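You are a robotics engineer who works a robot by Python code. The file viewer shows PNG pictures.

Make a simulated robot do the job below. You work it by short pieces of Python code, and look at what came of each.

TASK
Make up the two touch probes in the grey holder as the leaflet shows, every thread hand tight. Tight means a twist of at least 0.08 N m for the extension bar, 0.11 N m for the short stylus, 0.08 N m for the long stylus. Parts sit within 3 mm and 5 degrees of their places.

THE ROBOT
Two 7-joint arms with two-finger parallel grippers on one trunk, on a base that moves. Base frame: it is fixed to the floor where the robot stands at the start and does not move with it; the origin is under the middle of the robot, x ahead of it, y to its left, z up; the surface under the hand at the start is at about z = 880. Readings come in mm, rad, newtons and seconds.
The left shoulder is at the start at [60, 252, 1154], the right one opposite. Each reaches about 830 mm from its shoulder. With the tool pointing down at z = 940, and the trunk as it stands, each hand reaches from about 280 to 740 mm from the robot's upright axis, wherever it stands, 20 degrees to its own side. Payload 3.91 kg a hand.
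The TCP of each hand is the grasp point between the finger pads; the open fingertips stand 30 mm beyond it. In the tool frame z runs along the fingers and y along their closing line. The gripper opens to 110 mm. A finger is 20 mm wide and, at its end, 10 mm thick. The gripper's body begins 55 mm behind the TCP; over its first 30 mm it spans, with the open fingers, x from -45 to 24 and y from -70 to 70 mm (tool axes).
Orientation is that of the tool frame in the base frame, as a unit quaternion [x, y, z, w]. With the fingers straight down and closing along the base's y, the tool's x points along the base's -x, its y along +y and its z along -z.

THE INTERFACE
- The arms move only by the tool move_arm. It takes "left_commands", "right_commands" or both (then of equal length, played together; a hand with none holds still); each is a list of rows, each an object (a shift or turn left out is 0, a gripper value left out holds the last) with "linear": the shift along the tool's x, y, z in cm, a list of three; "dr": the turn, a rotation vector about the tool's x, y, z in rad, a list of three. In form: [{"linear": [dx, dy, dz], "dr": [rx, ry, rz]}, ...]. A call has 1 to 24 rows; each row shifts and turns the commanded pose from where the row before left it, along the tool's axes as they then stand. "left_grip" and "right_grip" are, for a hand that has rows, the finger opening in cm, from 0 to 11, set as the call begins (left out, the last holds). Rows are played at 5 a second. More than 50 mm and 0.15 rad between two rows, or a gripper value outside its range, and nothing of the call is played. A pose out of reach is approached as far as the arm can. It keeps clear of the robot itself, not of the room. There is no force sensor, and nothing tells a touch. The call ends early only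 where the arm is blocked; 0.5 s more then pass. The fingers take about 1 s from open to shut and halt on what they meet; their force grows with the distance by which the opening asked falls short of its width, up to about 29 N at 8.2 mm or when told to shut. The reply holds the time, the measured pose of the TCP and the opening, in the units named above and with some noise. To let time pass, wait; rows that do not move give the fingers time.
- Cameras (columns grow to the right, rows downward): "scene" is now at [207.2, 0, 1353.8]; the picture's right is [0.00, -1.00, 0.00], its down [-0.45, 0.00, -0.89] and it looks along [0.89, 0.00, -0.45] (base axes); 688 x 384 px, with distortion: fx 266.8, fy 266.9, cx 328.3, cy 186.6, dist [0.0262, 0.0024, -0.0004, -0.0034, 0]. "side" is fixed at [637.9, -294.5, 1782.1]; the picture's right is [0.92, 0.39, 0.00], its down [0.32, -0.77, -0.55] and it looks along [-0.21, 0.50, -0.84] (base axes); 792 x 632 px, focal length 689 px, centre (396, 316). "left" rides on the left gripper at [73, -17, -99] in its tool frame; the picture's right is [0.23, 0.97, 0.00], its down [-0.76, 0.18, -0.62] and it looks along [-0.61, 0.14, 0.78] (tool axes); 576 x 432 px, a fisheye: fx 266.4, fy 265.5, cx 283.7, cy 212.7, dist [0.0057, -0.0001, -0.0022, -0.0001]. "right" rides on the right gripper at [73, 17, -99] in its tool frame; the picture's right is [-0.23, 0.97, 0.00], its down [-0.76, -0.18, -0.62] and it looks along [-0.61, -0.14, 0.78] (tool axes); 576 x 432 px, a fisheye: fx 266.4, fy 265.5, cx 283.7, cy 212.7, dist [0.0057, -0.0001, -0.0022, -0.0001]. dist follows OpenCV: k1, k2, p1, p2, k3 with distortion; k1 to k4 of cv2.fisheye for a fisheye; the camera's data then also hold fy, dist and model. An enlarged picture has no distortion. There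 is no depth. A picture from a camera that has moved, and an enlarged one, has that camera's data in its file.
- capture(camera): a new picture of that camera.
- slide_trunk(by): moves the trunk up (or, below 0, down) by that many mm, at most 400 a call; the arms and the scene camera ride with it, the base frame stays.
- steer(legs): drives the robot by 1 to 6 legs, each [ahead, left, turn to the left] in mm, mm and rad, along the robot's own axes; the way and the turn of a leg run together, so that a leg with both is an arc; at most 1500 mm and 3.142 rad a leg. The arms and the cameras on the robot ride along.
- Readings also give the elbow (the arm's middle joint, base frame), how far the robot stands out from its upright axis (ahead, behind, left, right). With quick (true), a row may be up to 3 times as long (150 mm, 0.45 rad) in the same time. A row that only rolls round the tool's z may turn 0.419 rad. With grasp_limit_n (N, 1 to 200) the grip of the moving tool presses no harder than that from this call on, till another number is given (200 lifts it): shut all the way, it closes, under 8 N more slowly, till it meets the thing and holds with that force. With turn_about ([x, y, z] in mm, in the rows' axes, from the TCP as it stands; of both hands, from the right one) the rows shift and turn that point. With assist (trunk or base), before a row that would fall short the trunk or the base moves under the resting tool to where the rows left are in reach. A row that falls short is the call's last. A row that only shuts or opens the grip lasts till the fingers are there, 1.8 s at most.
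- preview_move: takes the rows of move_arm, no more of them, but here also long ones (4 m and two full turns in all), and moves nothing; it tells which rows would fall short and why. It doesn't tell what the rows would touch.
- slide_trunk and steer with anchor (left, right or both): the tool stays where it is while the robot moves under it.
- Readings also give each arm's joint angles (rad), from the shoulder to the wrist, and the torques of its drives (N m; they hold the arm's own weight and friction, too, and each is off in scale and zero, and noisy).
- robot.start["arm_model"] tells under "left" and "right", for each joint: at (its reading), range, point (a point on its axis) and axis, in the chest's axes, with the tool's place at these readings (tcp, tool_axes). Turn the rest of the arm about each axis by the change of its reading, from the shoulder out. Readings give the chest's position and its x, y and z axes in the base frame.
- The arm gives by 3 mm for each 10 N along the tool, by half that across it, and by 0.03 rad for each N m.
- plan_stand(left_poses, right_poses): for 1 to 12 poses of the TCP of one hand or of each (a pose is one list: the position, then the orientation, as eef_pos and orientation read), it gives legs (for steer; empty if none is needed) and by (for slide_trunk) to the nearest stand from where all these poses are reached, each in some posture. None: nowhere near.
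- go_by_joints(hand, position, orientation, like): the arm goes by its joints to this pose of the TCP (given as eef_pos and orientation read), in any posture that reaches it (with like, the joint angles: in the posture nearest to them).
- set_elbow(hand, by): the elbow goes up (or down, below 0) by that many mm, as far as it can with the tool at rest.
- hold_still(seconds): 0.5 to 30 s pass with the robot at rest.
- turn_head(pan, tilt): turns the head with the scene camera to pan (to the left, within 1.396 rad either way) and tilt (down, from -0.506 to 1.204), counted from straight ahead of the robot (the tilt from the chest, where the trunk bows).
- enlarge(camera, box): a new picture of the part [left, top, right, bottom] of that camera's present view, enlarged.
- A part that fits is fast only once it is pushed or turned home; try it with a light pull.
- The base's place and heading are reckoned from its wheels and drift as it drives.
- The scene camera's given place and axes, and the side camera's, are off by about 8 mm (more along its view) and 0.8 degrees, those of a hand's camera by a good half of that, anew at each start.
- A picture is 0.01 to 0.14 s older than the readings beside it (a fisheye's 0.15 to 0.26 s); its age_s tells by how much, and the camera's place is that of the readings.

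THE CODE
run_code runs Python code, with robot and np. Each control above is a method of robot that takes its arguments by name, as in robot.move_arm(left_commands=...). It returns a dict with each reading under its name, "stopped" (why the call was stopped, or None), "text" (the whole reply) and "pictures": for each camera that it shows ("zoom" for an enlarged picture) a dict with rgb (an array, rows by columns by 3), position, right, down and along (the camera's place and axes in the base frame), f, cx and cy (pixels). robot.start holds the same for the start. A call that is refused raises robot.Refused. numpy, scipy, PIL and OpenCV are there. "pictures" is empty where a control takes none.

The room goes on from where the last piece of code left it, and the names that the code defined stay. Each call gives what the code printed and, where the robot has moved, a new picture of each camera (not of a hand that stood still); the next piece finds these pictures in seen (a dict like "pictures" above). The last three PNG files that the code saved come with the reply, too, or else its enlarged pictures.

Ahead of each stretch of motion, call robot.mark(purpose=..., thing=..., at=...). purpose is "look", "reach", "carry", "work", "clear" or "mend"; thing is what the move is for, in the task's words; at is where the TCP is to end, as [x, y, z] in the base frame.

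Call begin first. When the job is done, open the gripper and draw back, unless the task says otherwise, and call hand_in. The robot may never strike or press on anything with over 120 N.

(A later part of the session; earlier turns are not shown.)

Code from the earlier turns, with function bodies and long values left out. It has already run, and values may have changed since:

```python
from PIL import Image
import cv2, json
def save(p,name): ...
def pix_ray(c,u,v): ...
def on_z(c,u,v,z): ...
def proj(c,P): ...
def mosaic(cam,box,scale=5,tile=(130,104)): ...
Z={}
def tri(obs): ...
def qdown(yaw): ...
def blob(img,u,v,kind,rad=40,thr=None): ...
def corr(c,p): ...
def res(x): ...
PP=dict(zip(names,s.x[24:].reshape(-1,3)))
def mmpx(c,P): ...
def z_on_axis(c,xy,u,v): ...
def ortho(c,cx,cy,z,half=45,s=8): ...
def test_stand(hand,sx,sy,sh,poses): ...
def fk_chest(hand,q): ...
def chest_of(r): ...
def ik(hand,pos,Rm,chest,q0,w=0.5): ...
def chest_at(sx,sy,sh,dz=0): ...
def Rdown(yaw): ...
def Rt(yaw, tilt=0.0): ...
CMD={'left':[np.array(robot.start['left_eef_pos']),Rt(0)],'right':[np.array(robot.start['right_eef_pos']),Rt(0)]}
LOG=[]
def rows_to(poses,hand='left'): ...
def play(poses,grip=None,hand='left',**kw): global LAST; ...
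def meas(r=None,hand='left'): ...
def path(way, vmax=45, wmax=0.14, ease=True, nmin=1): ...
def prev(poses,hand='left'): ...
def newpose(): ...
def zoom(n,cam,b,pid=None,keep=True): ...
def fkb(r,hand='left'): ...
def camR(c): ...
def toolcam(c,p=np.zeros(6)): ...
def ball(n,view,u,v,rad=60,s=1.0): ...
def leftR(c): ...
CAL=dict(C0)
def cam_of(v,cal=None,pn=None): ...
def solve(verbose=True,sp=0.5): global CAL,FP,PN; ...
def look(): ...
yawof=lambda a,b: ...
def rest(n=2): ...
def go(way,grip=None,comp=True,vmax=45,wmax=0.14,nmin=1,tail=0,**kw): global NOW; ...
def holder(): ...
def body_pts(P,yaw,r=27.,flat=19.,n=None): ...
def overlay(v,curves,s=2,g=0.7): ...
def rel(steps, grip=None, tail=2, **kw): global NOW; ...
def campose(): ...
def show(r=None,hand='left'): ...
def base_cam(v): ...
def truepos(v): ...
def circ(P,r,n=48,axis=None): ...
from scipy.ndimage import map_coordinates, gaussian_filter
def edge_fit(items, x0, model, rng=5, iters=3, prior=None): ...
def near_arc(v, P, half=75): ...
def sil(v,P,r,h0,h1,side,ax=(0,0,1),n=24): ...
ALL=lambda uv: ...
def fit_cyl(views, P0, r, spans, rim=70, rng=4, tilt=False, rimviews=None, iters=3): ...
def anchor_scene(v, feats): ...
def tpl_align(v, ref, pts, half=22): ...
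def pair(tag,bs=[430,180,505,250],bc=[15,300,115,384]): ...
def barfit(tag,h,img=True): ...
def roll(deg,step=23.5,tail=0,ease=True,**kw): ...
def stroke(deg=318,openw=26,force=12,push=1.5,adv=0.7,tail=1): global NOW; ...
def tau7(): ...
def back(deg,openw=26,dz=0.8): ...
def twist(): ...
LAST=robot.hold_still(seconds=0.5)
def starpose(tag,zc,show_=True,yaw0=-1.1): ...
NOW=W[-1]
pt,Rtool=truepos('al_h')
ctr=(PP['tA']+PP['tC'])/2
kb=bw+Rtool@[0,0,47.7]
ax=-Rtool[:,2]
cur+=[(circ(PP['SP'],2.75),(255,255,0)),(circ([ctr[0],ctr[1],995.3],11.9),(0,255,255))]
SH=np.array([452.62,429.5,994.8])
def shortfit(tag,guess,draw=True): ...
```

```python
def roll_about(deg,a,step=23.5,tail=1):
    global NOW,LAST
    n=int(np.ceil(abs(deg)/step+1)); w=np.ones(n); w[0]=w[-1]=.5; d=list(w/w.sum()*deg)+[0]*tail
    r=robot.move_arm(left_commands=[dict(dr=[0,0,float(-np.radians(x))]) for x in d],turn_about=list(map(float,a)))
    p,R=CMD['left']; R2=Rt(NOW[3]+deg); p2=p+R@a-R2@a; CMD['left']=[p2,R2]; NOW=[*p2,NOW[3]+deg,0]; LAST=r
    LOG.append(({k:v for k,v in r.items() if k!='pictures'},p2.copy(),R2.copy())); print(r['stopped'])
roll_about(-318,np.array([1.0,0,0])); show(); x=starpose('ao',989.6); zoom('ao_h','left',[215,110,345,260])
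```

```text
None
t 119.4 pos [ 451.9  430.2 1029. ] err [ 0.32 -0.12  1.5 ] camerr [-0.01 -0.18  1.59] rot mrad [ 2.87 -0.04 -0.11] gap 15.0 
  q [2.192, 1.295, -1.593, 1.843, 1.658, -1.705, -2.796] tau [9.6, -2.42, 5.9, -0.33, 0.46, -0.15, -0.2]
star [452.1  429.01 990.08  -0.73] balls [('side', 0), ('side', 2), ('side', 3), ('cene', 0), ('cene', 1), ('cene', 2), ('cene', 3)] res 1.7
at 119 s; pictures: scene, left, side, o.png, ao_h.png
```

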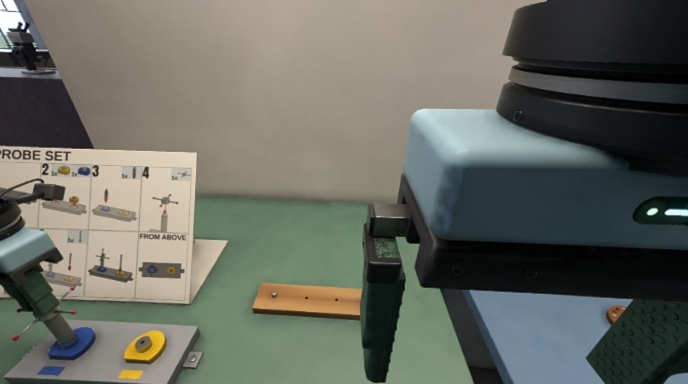

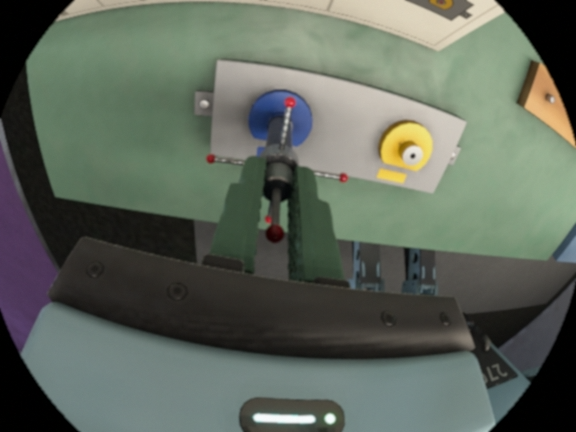

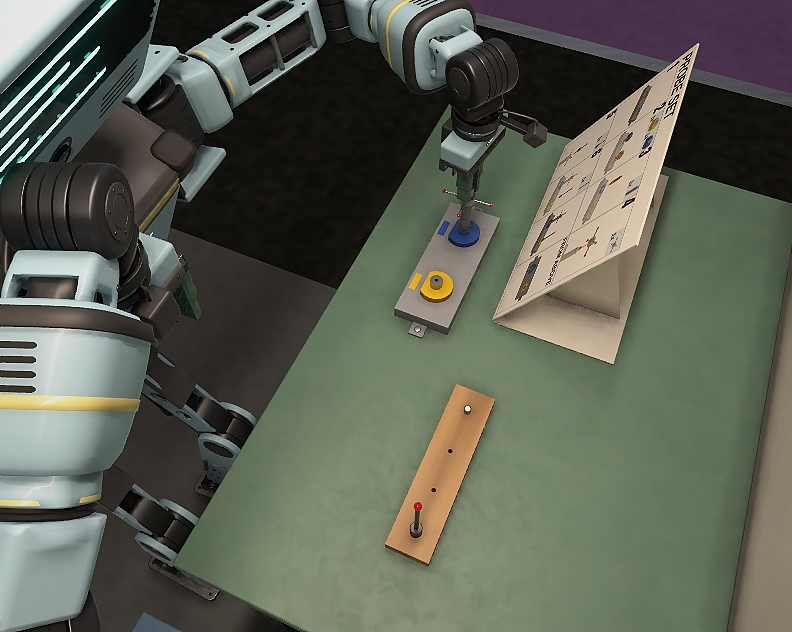

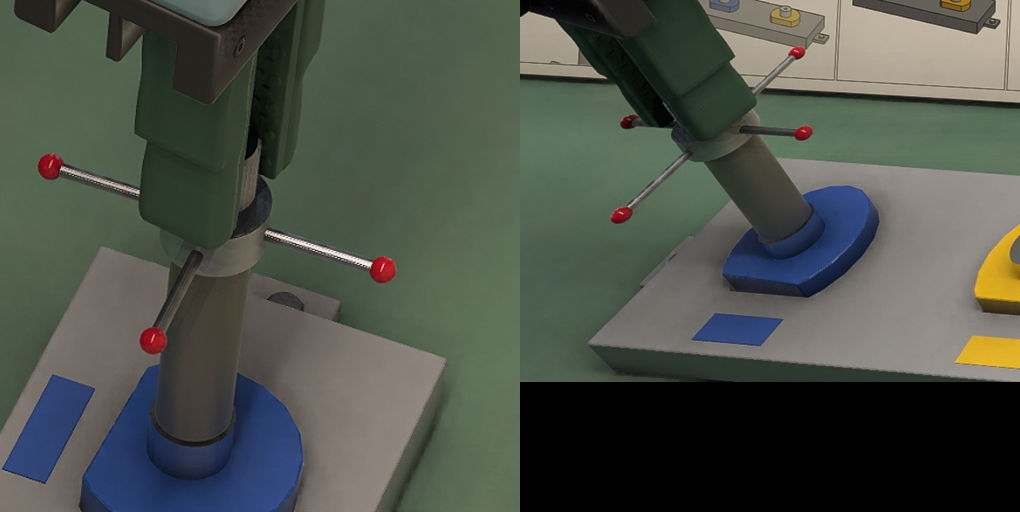

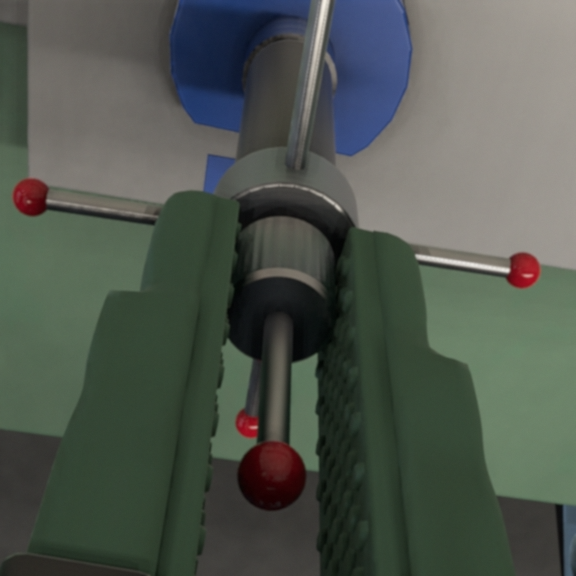

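```python
def back(deg,openw=24,dz=0.8,dxy=(0,0)):
    n=int(np.ceil(deg/23.5+1)); w=np.ones(n); w[0]=w[-1]=.5; A=np.cumsum(w)/w.sum()*deg
    rel([(0,0,0),(*dxy,dz)]+[(*dxy,dz,a) for a in A],grip=openw,tail=0)
def fwd(deg,force,push=1.5,tail=0):
    n=int(np.ceil(deg/23.5+1)); w=np.ones(n); w[0]=w[-1]=.5; A=np.cumsum(w)/w.sum()*deg
    rel([(0,0,0),(0,0,-push)]+[(0,0,-push,-a) for a in A],grip=0,tail=tail,grasp_limit_n=force)
def ballz(tag):
    look(); z=zoom(tag,'side',[435,160,505,220],keep=False); c=cam_of(tag); uv=proj(c,SH+[0,0,50])[0]; u,v,d=blob(z['rgb'],*uv,'red',rad=45)
    # star ball D as reference for any sway of the whole probe
    uv2=proj(c,PP['tD'])[0]; u2,v2,_=blob(z['rgb'],*uv2,'red',rad=30); dy=on_z(c,u2,v2,PP['tD'][2])-PP['tD']
    return round(z_on_axis(c,SH+dy,u,v)-SH[2]-47.7,2),dy[:2].round(2),d.round()
c=cam_of('an_side'); u,v,d=blob(Z['an_side']['rgb'],*proj(c,SH+[0,0,51])[0],'red',rad=45); print('before',z_on_axis(c,SH+[-.36,0,0],u,v)-SH[2]-47.7)
back(318,dz=1.8,dxy=(452.75-NOW[0],430.2-NOW[1])); print('after 1',ballz('ap'),tau7()); save(Z['ap'],'z1.png')
```

```text
before 3.040868705968066
after 1 (np.float64(2.13), array([-0.12,  0.09]), array([53., 54.])) -0.12
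at 123 s; pictures: scene, left, side, z1.png
```

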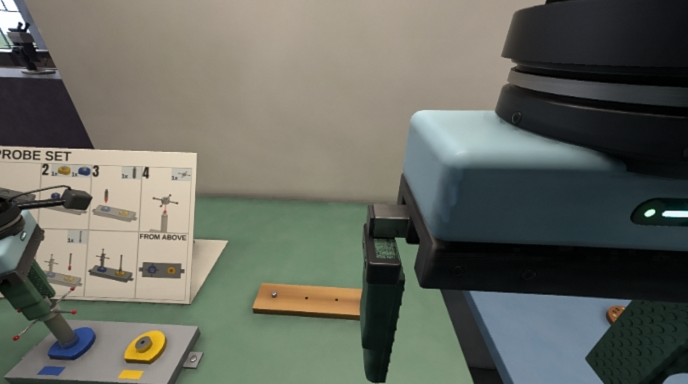

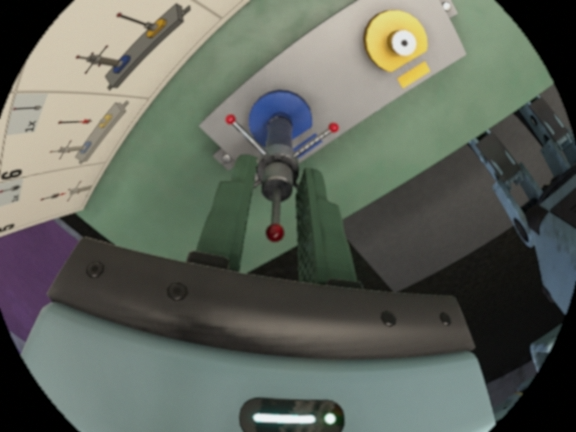

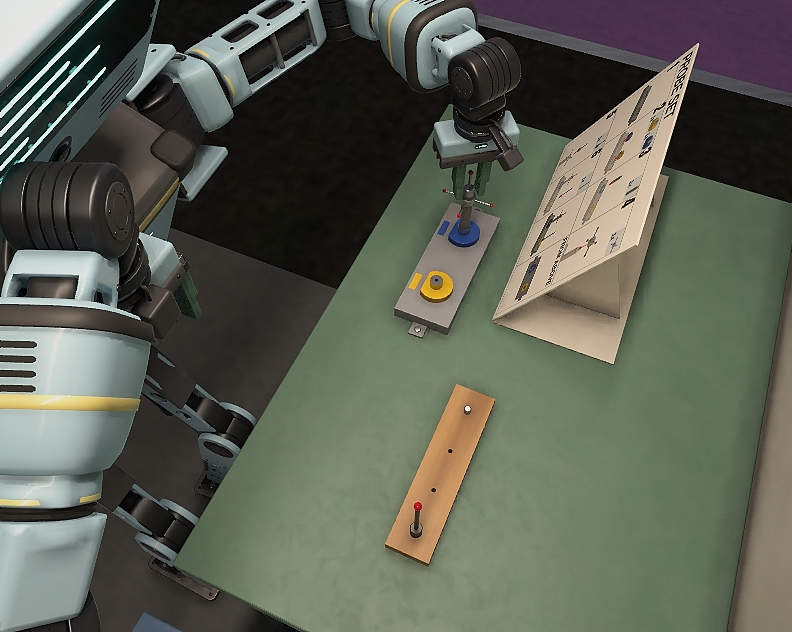

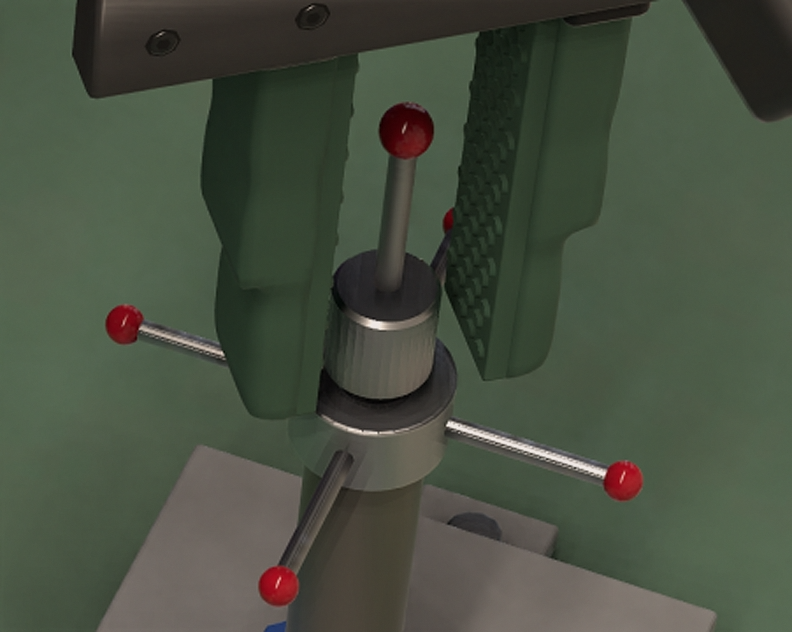

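```python
for k in('aq','ar'):
    fwd(318,12); print('tau',tau7(),LAST['left_finger_gap'],LAST['left_joint torques'][4:6]); x=starpose(k+'s',989.6,show_=False)
    assert abs(x[3]+1.2)<2.5
    back(318); print(ballz(k),tau7())
save(Z['ar'],'z1.png'); show()
```

```text
tau -0.27 15.0 [0.25, 0.15]
star [452.25 429.32 989.74  -0.79] balls [('side', 0), ('side', 2), ('side', 3), ('cene', 0), ('cene', 1), ('cene', 2), ('cene', 3)] res 2.0
(np.float64(1.45), array([-0.17,  0.02]), array([54., 54.])) -0.22
tau -0.21 14.8 [0.23, 0.16]
star [452.37 429.01 989.88  -0.84] balls [('side', 0), ('side', 2), ('side', 3), ('cene', 0), ('cene', 1), ('cene', 2), ('cene', 3)] res 2.0
(np.float64(0.77), array([-0.18, -0.  ]), array([53., 55.])) -0.16
t 140.6 pos [ 452.5  429.  1029.1] err [-0.25 -1.2   1.2 ] camerr [-0.3  -0.62  1.44] rot mrad [0.97 1.55 6.77] gap 24.1 
  q [2.248, 1.292, -1.663, 1.84, 1.672, -1.688, 2.756] tau [10.7, -2.58, 7.54, -0.39, 0.06, 0.2, -0.16]
at 141 s; pictures: scene, side, z1.png
```

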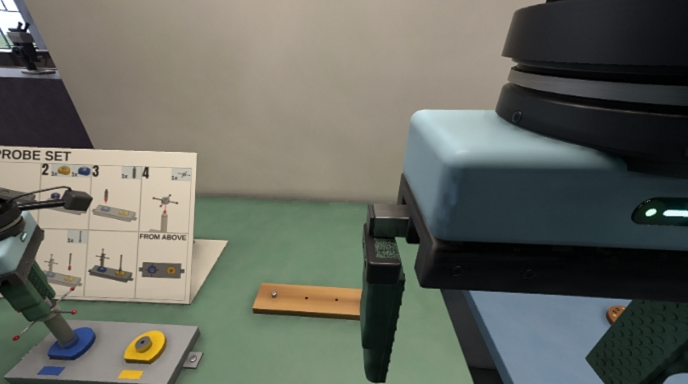

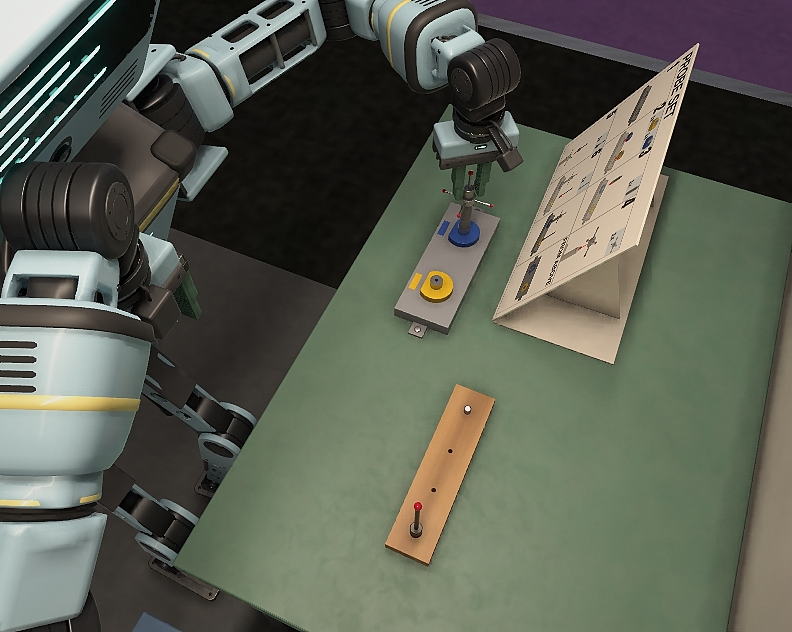

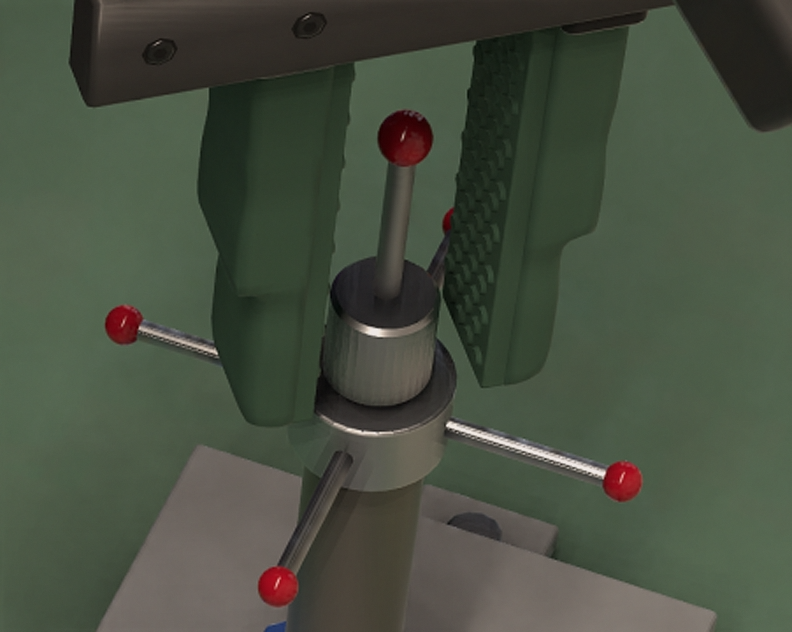

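```python
fwd(318,12); print('tau',tau7(),LAST['left_finger_gap']); x=starpose('ass',989.6,show_=False)
assert abs(x[3]+1.2)<2.5 and tau7()>-0.33
back(300); print(ballz('as'),tau7(),twist()); zoom('as_z','side',[458,178,482,204]); zoom('as_h','left',[245,140,315,215])
```

```text
tau -0.27 15.3
star [452.16 428.92 989.83  -0.78] balls [('side', 0), ('side', 2), ('side', 3), ('cene', 0), ('cene', 1), ('cene', 2), ('cene', 3)] res 2.1
(np.float64(0.02), array([-0.29, -0.13]), array([53., 54.])) -0.28 9.692253221216104
at 149 s; pictures: scene, left, side, as_z.png, as_h.png
```

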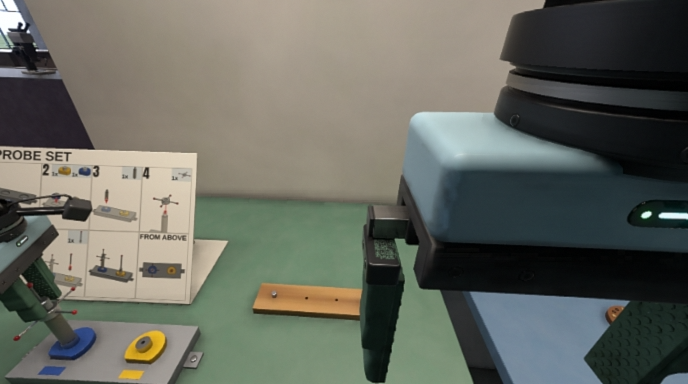

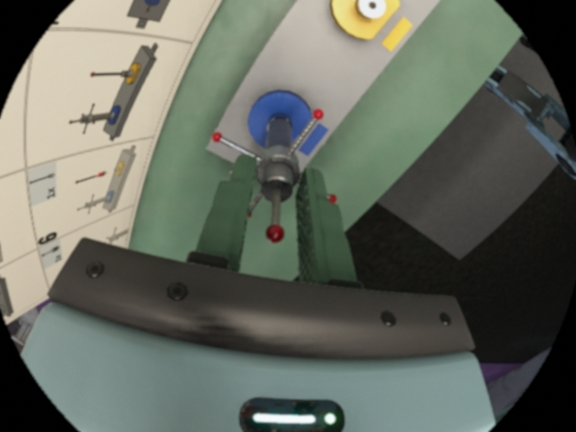

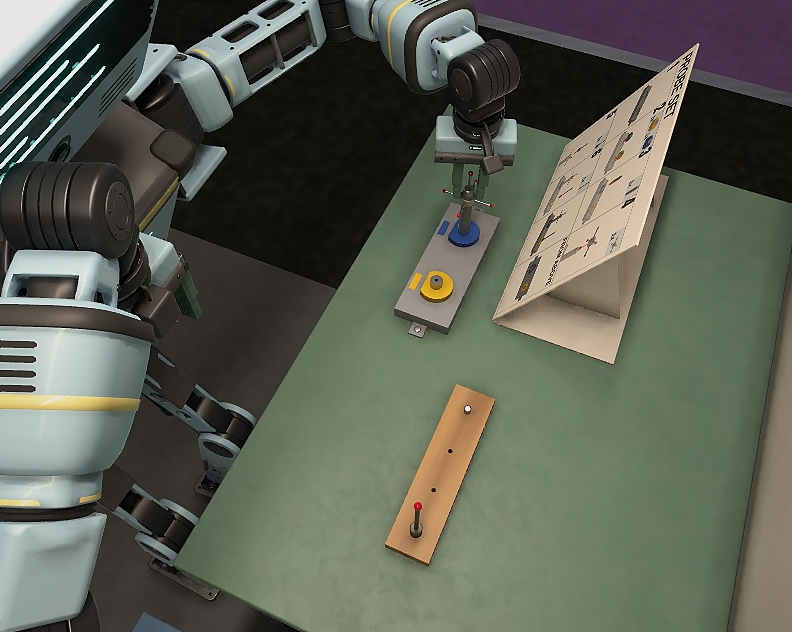

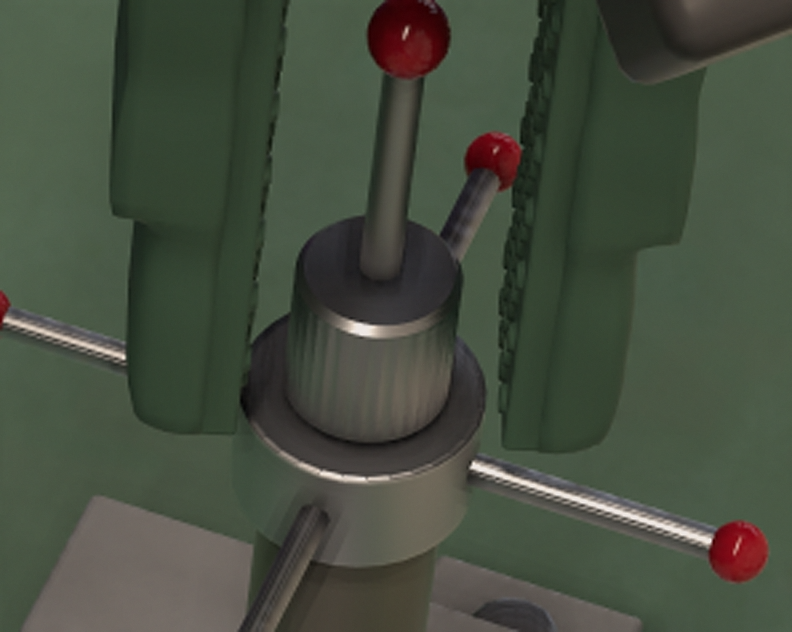

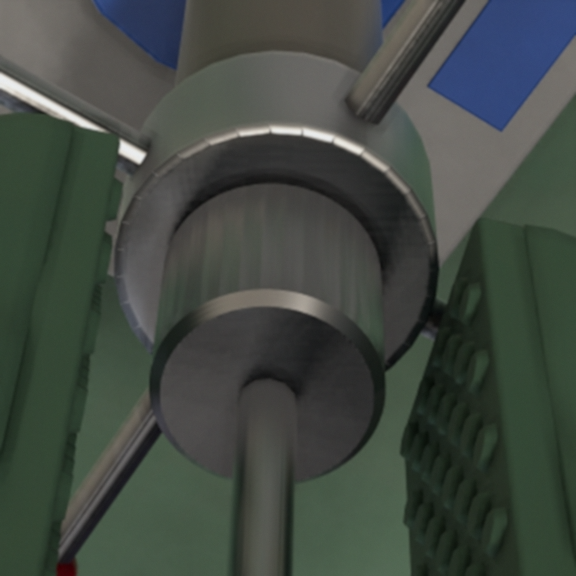

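```python
fwd(100,17); 
def chk(tag):
    t=tau7(); print(NOW[3],'tau',t,'lag',round(twist(),1),'gap',LAST['left_finger_gap'],end=' '); x=starpose(tag,989.6,show_=False); return t,x[3]
t,sy=chk('at0'); i=0
while NOW[3]>-165 and t>-0.32 and abs(sy+0.8)<1.5:
    i+=1; rel([(0,0,0,-12),(0,0,0,-25)],tail=0); t,sy=chk('at%d'%i)
show(); starpose('at',989.6); zoom('at_h','left',[245,140,315,215])
```

```text
8.0 tau -0.2 lag -2.3 gap 14.5 star [451.95 429.04 989.68  -0.65] balls [('side', 0), ('side', 2), ('side', 3), ('cene', 0), ('cene', 1), ('cene', 2), ('cene', 3)] res 4.0
-17.0 tau -0.2 lag 2.8 gap 14.5 star [451.93 428.93 989.82  -0.72] balls [('side', 0), ('side', 2), ('side', 3), ('cene', 0), ('cene', 1), ('cene', 2), ('cene', 3)] res 1.6
-42.0 tau -0.26 lag 3.7 gap 14.5 star [451.94 429.03 989.71  -0.77] balls [('side', 0), ('side', 2), ('side', 3), ('cene', 0), ('cene', 1), ('cene', 2), ('cene', 3)] res 1.8
-67.0 tau -0.31 lag 5.6 gap 15.0 star [451.89 429.22 989.46  -0.81] balls [('side', 0), ('side', 2), ('side', 3), ('cene', 0), ('cene', 1), ('cene', 2), ('cene', 3)] res 3.9
-92.0 tau -0.34 lag 5.7 gap 15.1 star [452.05 428.97 989.78  -1.17] balls [('side', 0), ('side', 2), ('side', 3), ('cene', 0), ('cene', 2), ('cene', 3)] res 0.5
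t 154.1 pos [ 452.7  429.2 1026.4] err [-0.05 -1.    0.7 ] camerr [-0.74  0.13  2.5 ] rot mrad [-1.06 -1.48  5.7 ] gap 15.1 
  q [2.176, 1.295, -1.587, 1.84, 1.656, -1.698, -1.049] tau [10.03, -2.04, 6.15, -0.21, 0.14, 0.04, -0.34]
star [452.05 428.95 989.79  -1.16] balls [('side', 0), ('side', 2), ('side', 3), ('cene', 0), ('cene', 2), ('cene', 3)] res 0.5
at 154 s; pictures: scene, left, side, o.png, at_h.png
```

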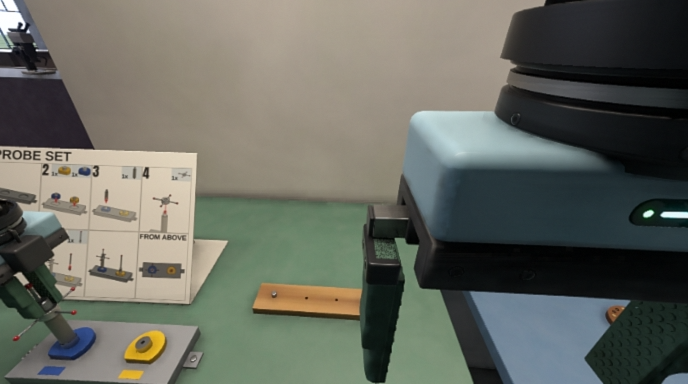

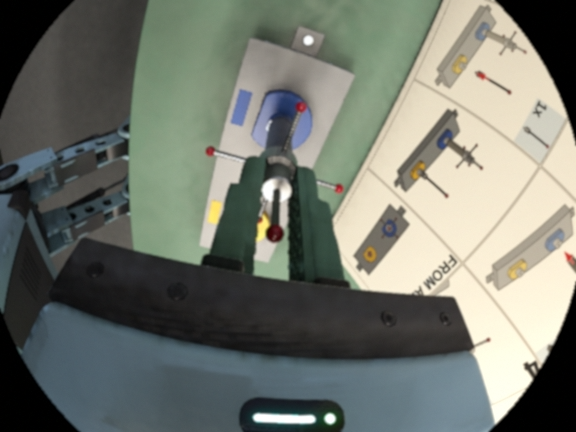

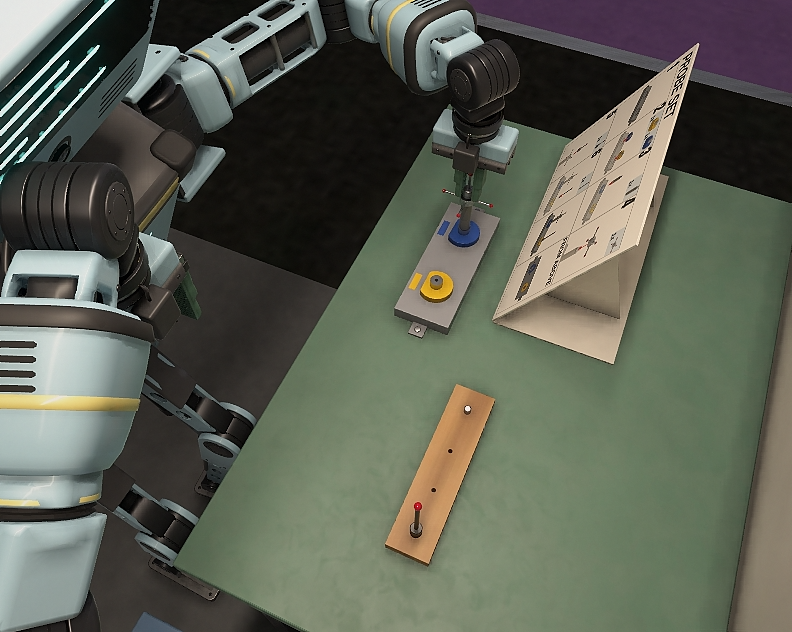

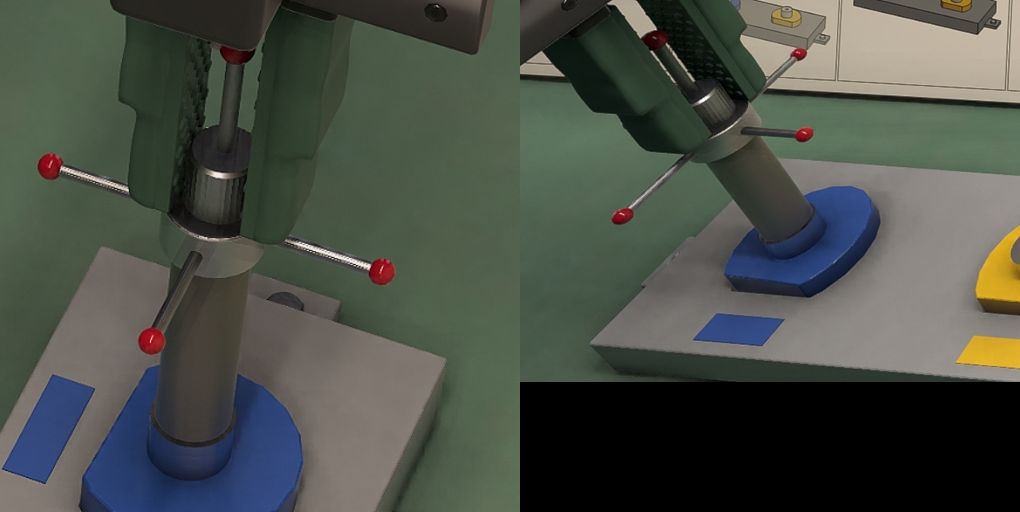

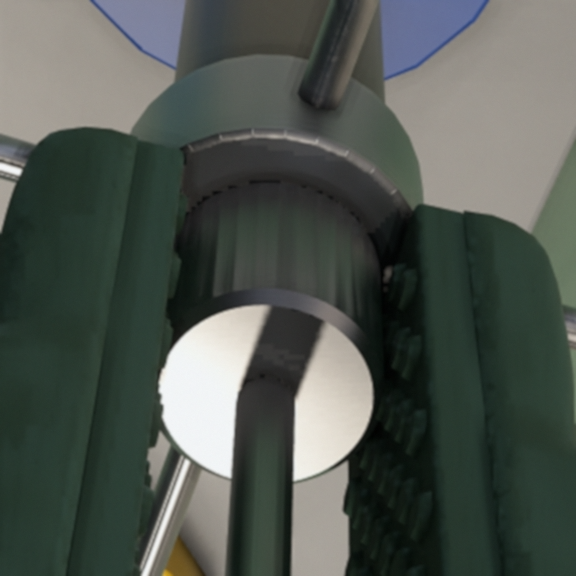

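```python
ims=[Z['at_h']['rgb']]
for i in range(3):
    rel([(0,0,-.2,-3),(0,0,-.2,-7)],tail=1); t,sy=chk('au%d'%i); zoom('au%dh'%i,'left',[245,140,315,215],keep=False); ims.append(Z['au%dh'%i]['rgb'])
    if abs(sy+1.2)>1.0 or t<-0.41: break
Image.fromarray(cv2.resize((255*(np.vstack([i[150:340,140:420] for i in ims])/255.)**.5).astype(np.uint8),None,fx=2,fy=1.5,interpolation=cv2.INTER_CUBIC)).save('o.png')
```

```text
-99.0 tau -0.3 lag 12.1 gap 15.1 star [452.1  429.01 989.81  -1.26] balls [('side', 0), ('side', 2), ('side', 3), ('cene', 0), ('cene', 2), ('cene', 3)] res 0.7
-106.0 tau -0.4 lag 8.9 gap 15.0 star [452.04 428.96 989.82  -1.34] balls [('side', 0), ('side', 2), ('side', 3), ('cene', 0), ('cene', 2), ('cene', 3)] res 0.5
-113.0 tau -0.35 lag 11.1 gap 15.0 star [452.09 429.01 989.77  -1.54] balls [('side', 0), ('side', 2), ('side', 3), ('cene', 0), ('cene', 2), ('cene', 3)] res 0.6
at 156 s; pictures: scene, left, side, o.png
```

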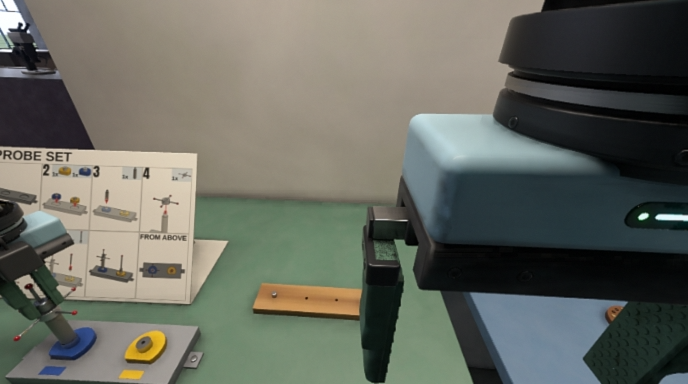

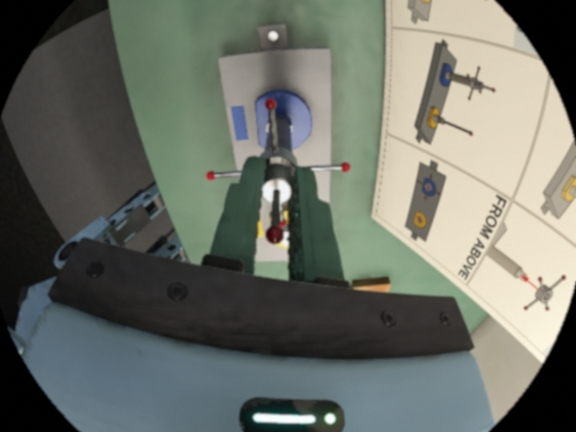

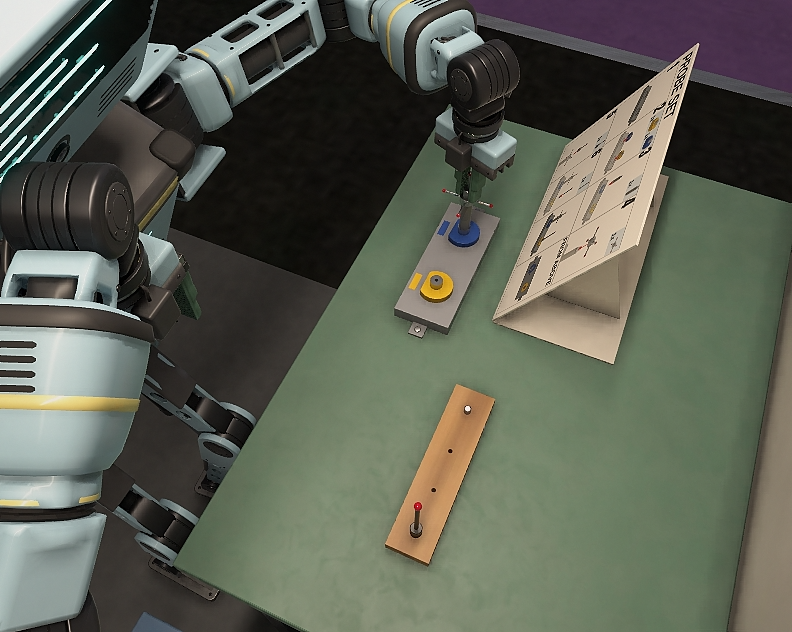

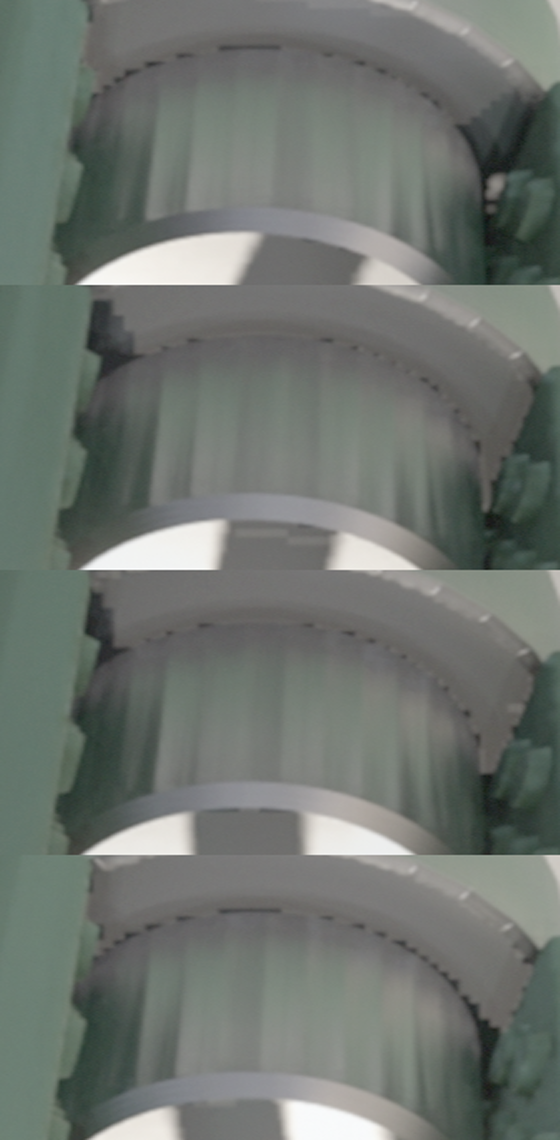

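```python
def knurl(v,uv_top,ztop,r=7.95,h=(3,12)):
    tc=toolcam(Z[v],CAL['left']); C=on_z(tc,*uv_top,ztop); a=np.radians(np.arange(-65,65,.25)-12); rows=[]
    g=Z[v]['rgb'].astype(float).mean(2)
    for hh in np.linspace(*h,20):
        uv=proj(tc,C+np.stack([r*np.cos(a),r*np.sin(a),0*a+hh],1)); rows.append(map_coordinates(g,[uv[:,1],uv[:,0]],order=1))
    s=np.log(np.mean(rows,0)+5); return np.degrees(a),s-gaussian_filter(s,24)
import matplotlib; matplotlib.use('Agg')
import matplotlib.pyplot as plt
fig,axs=plt.subplots(4,1,figsize=(12,7))
for ax_,v in zip(axs,['at_h','au0h','au1h','au2h']):
    a,s=knurl(v,(266,393),15.5); ax_.plot(a,s); ax_.grid()
    per=np.arange(5,16,.1); A=np.array([np.sum(s*np.exp(2j*np.pi*a/p)) for p in per]); k=np.abs(A).argmax(); print(v,'period',per[k],[ (p,round(np.angle(np.sum(s*np.exp(2j*np.pi*a/p)))/2/np.pi*p,2),round(abs(np.sum(s*np.exp(2j*np.pi*a/p))),1)) for p in(7.5,9,10,11.25)])
plt.savefig('o.png')
```

```text
Traceback (most recent call last):
  File "code76", line 8, in <module>
    import matplotlib; matplotlib.use('Agg')
    ^^^^^^^^^^^^^^^^^
ModuleNotFoundError: No module named 'matplotlib'
at 156 s; pictures: none, as the robot has not moved
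```

```python
S=[]
for v in ['at_h','au0h','au1h','au2h']:
    a,s=knurl(v,(266,393),15.5); S.append(s)
    per=np.arange(5,16,.1); A=np.array([np.sum(s*np.exp(2j*np.pi*a/p)) for p in per]); k=np.abs(A).argmax(); print(v,'period %.1f'%per[k],[ (p,round(float(np.angle(np.sum(s*np.exp(2j*np.pi*a/p)))/2/np.pi*p),2),round(float(abs(np.sum(s*np.exp(2j*np.pi*a/p)))),1)) for p in(7.5,9,10,11.25,12)])
im=np.repeat(np.clip(128+np.array(S)*900,0,255),80,0).astype(np.uint8); Image.fromarray(cv2.resize(im,None,fx=2.5,fy=1)).save('o.png')
```

```text
at_h period 9.3 [(7.5, 0.95, 2.1), (9, -0.3, 6.3), (10, -4.91, 6.9), (11.25, -5.33, 1.5), (12, -1.41, 6.4)]
au0h period 13.0 [(7.5, 2.91, 2.4), (9, 0.92, 8.9), (10, -3.93, 5.0), (11.25, -2.87, 4.6), (12, 0.2, 5.0)]
au1h period 15.0 [(7.5, 2.21, 4.5), (9, 1.68, 4.3), (10, -3.96, 7.6), (11.25, -0.55, 2.7), (12, 5.91, 2.7)]
au2h period 10.9 [(7.5, -3.12, 4.1), (9, -0.99, 8.6), (10, -3.43, 2.8), (11.25, 4.04, 7.8), (12, -2.37, 9.9)]
at 156 s; pictures: o.png
```

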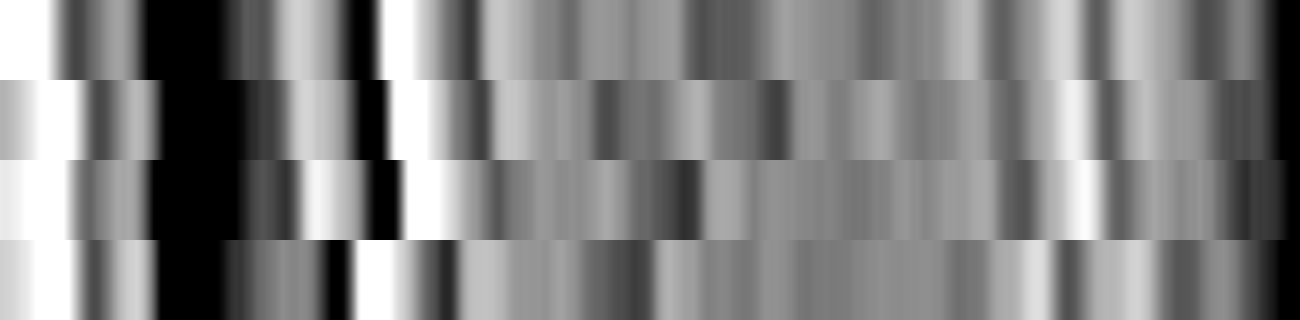

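```python
TIP=np.array([-3.,0,30]); TI=-24
def tpose(w): R=Rt(w[3],w[4]); return (np.array(w[:3],float)-R@TIP,R)
def tpath(way,**kw): return [(p-R@TIP,R) for p,R in path(way,**kw)]
def tip_now(): p,R=CMD['left']; return [*(p+R@TIP),NOW[3],NOW[4]]
boxes=[([-10,-32,-55],[10,32,30]),([-24,-70,-85],[24,70,-55]),([-45,-30,-100],[-24,30,-55]),([-48,-48,-240],[48,48,-85]),([60,-42,-135],[105,5,-85]),([24,-25,-135],[70,10,-105])]
obst=[]
for k in range(4):
    a=np.radians(-1.5+90*k)
    for r_ in np.arange(12,40,3): obst.append([452.1+r_*np.cos(a),429+r_*np.sin(a),989.8,3])
obst+=[[452.1,429,z,12] for z in range(925,1012,6)]+[[452.1,429,z,4] for z in range(1012,1045,4)]
obst+=[[555+162*s,y,880+260*s,3] for s in np.linspace(0,1,27) for y in range(300,500,10)]; obst=np.array(obst)
def clear(p,R,sel=slice(None)):
    Q=(obst[sel,:3]-p)@R; return min((np.linalg.norm(np.maximum(np.maximum(np.array(lo)-Q,Q-np.array(hi)),0),axis=1)-obst[sel,3]).min() for lo,hi in boxes)
YH=PP['YH']; q=np.array(LAST['left_joint angles']); ch=chest_of(LAST)
for yaw in range(30,-225,-15):
    p,R=tpose([YH[0],YH[1],YH[2]+4.5,yaw,TI]); q0=q.copy(); q0[6]=.9+np.radians(yaw); qq,e,el=ik('left',p,R,ch,q0)
    print(yaw,'clear %.0f'%clear(p,R),'q',qq,'e %.1f'%e,el.round())
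LS=PP['long']; zr=PP['r1'][2]; TG=[LS[0],LS[1],zr+4.6,-135,TI]; print(ik('left',*tpose(TG),ch,q))
```

```text
30 clear 8 q [ 1.99  1.   -1.63  1.65  1.94 -1.66  1.18] e 0.0 [ 263.  516. 1153.]
15 clear 17 q [ 2.01  0.94 -1.65  1.63  1.91 -1.73  0.96] e 0.0 [ 278.  504. 1155.]
0 clear 26 q [ 2.02  0.89 -1.68  1.63  1.86 -1.79  0.75] e 0.0 [ 289.  493. 1158.]
-15 clear 37 q [ 2.04  0.86 -1.7   1.65  1.8  -1.83  0.55] e 0.0 [ 298.  485. 1162.]
-30 clear 52 q [ 2.06  0.83 -1.72  1.7   1.73 -1.85  0.35] e 0.0 [ 303.  479. 1165.]
-45 clear 65 q [ 2.07  0.82 -1.75  1.76  1.66 -1.85  0.15] e 0.0 [ 306.  476. 1169.]
-60 clear 72 q [ 2.09  0.82 -1.76  1.84  1.58 -1.85 -0.04] e 0.0 [ 305.  476. 1172.]
-75 clear 71 q [ 2.1   0.84 -1.78  1.92  1.49 -1.83 -0.24] e 0.0 [ 302.  480. 1175.]
-90 clear 70 q [ 2.11  0.86 -1.78  2.01  1.4  -1.8  -0.44] e 0.0 [ 295.  487. 1175.]
-105 clear 67 q [ 2.11  0.91 -1.78  2.1   1.31 -1.76 -0.65] e 0.0 [ 285.  497. 1174.]
-120 clear 59 q [ 2.1   0.96 -1.77  2.18  1.22 -1.71 -0.88] e 0.0 [ 271.  509. 1172.]
-135 clear 58 q [ 2.08  1.03 -1.76  2.25  1.15 -1.63 -1.13] e 0.0 [ 253.  524. 1167.]
-150 clear 54 q [ 2.06  1.11 -1.73  2.29  1.1  -1.53 -1.41] e 0.0 [ 231.  538. 1162.]
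-165 clear 39 q [ 2.04  1.19 -1.71  2.32  1.09 -1.42 -1.7 ] e 0.0 [ 208.  551. 1158.]
-180 clear 27 q [ 2.02  1.27 -1.69  2.32  1.13 -1.3  -2.02] e 0.0 [ 186.  562. 1156.]
-195 clear 19 q [ 2.01  1.32 -1.68  2.29  1.22 -1.18 -2.37] e 0.0 [ 168.  568. 1155.]
-210 clear 9 q [ 2.01  1.36 -1.67  2.24  1.35 -1.11 -2.74] e 0.0 [ 158.  572. 1155.]
(array([ 2.03, -0.18, -1.79,  1.1 ,  1.32, -1.58, -1.06]), np.float64(0.0034976637493127944), array([ 379.6 ,  165.3 , 1157.02]))
at 156 s; pictures: none, as the robot has not moved
```

```python
robot.mark(purpose='clear',thing='short stylus',at=[452,429,1090])
rel([(0,0,.8),(0,0,4)],grip=32,tail=0)
def tgo(way,grip=None,tail=2,pre=(),**kw):
    global NOW
    P=list(pre)+tpath(way,**kw); P+=[P[-1]]*tail; r=play(P,grip); NOW=[*P[-1][0],way[-1][3],way[-1][4]]; return r
e=np.array([.4,.5,2.0]); d=np.array([np.cos(np.radians(-135)),np.sin(np.radians(-135)),0]); G=np.array(TG[:3])-e
T0_=tip_now()
way=[T0_,[T0_[0],T0_[1],1040,-113,0],[T0_[0]+4,T0_[1]-10,1062,-114,-1],[495,250,1068,-122,-10],[535,20,1048,-132,-21],[*(G+16*d)[:2],1018,-135,TI],[*(G+12*d)[:2],970,-135,TI],[*(G+4*d)[:2],920,-135,TI],[*G,-135,TI]]
P=tpath(way,vmax=42); t=prev(P); print(len(P),t); assert 'every row' in t
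ob_keep=obst.copy(); obst=np.array([[LS[0],LS[1],z,3] for z in range(912,996,4)]+[[*LS,5]]); boxes_keep=list(boxes); boxes=[([-10,16,-55],[10,34,30]),([-10,-34,-55],[10,-16,30])]+boxes[1:]
print([round(clear(p+e,R)) for p,R in P]); obst=ob_keep; print([round(clear(p,R)) for p,R in P[:8]]); boxes=boxes_keep
```

```text
18 every row is in reach
[444, 448, 409, 369, 329, 291, 253, 217, 181, 142, 103, 67, 39, 29, 12, 13, 11, 7]
[7, 14, 27, 58, 95, 123, 140, 163]
at 157 s; pictures: scene, left, side
```

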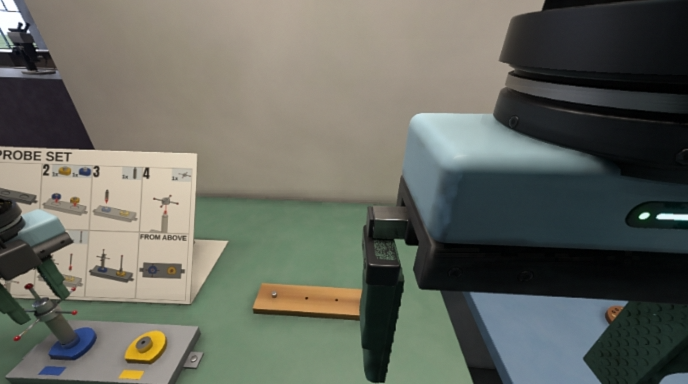

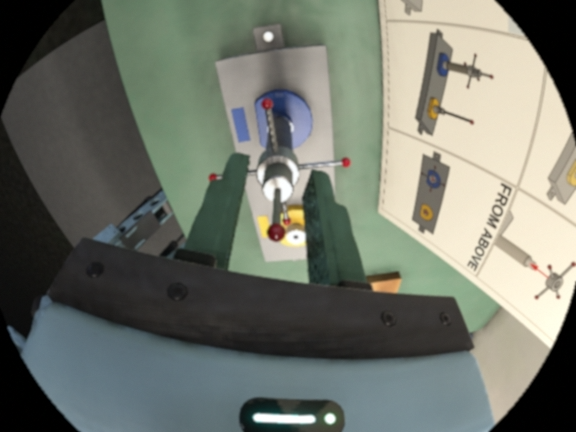

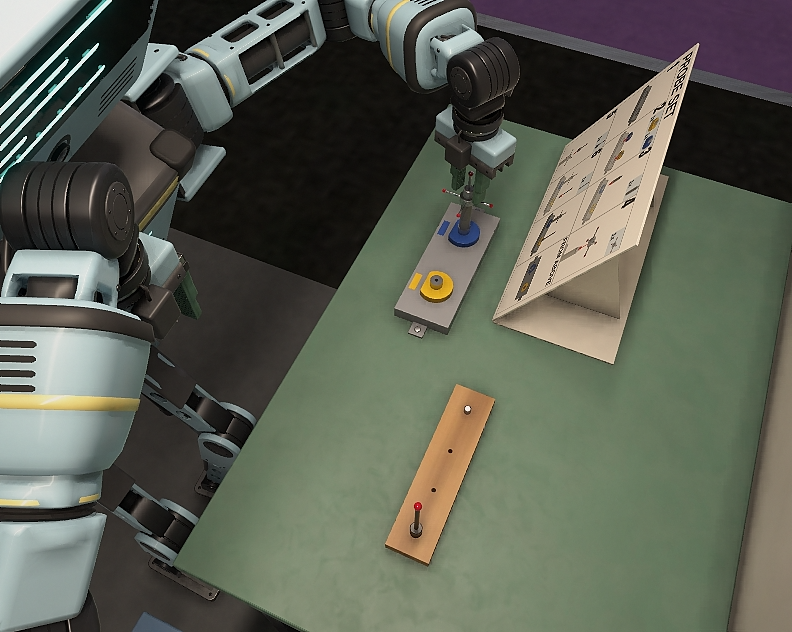

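```python
robot.mark(purpose='reach',thing='long stylus',at=[float(x) for x in tpose(TG)[0]])
P1=tpath(way[:5]+[[*(G+16*d)[:2],1022,-135,TI]],vmax=42); P2=tpath([[*(G+16*d)[:2],1022,-135,TI]]+way[6:],vmax=26)
P=P1+P2; P+=[P[-1]]*2; print(len(P)); play(P,grip=34); NOW=[*P[-1][0],-135,TI]; show()
look(); zoom('av_h','left',[200,100,400,300]); print(proj(cam_of('av_h'),[PP['long'],[LS[0],LS[1],zr+16],PP['r1'],PP['r2']]))
zoom('av_rack','left',[150,60,400,310],keep=False)
zoom('av_side','side',[425,150,510,240])
```

```text
23
t 162.0 pos [555.8 -59.5 929. ] err [2.6  0.11 2.91] camerr [ 1.43 -0.58  2.32] rot mrad [ 1.31 -2.62  5.86] gap 33.5 
  q [2.059, -0.182, -1.827, 1.11, 1.365, -1.562, -1.044] tau [18.09, -0.38, 5.97, -1.48, -0.2, -0.23, -0.12]
[[284.2  457.03]
 [211.62 260.42]
 [165.   420.84]
 [385.06 291.4 ]]
at 162 s; pictures: scene, left, side, av_h.png, av_side.png
```

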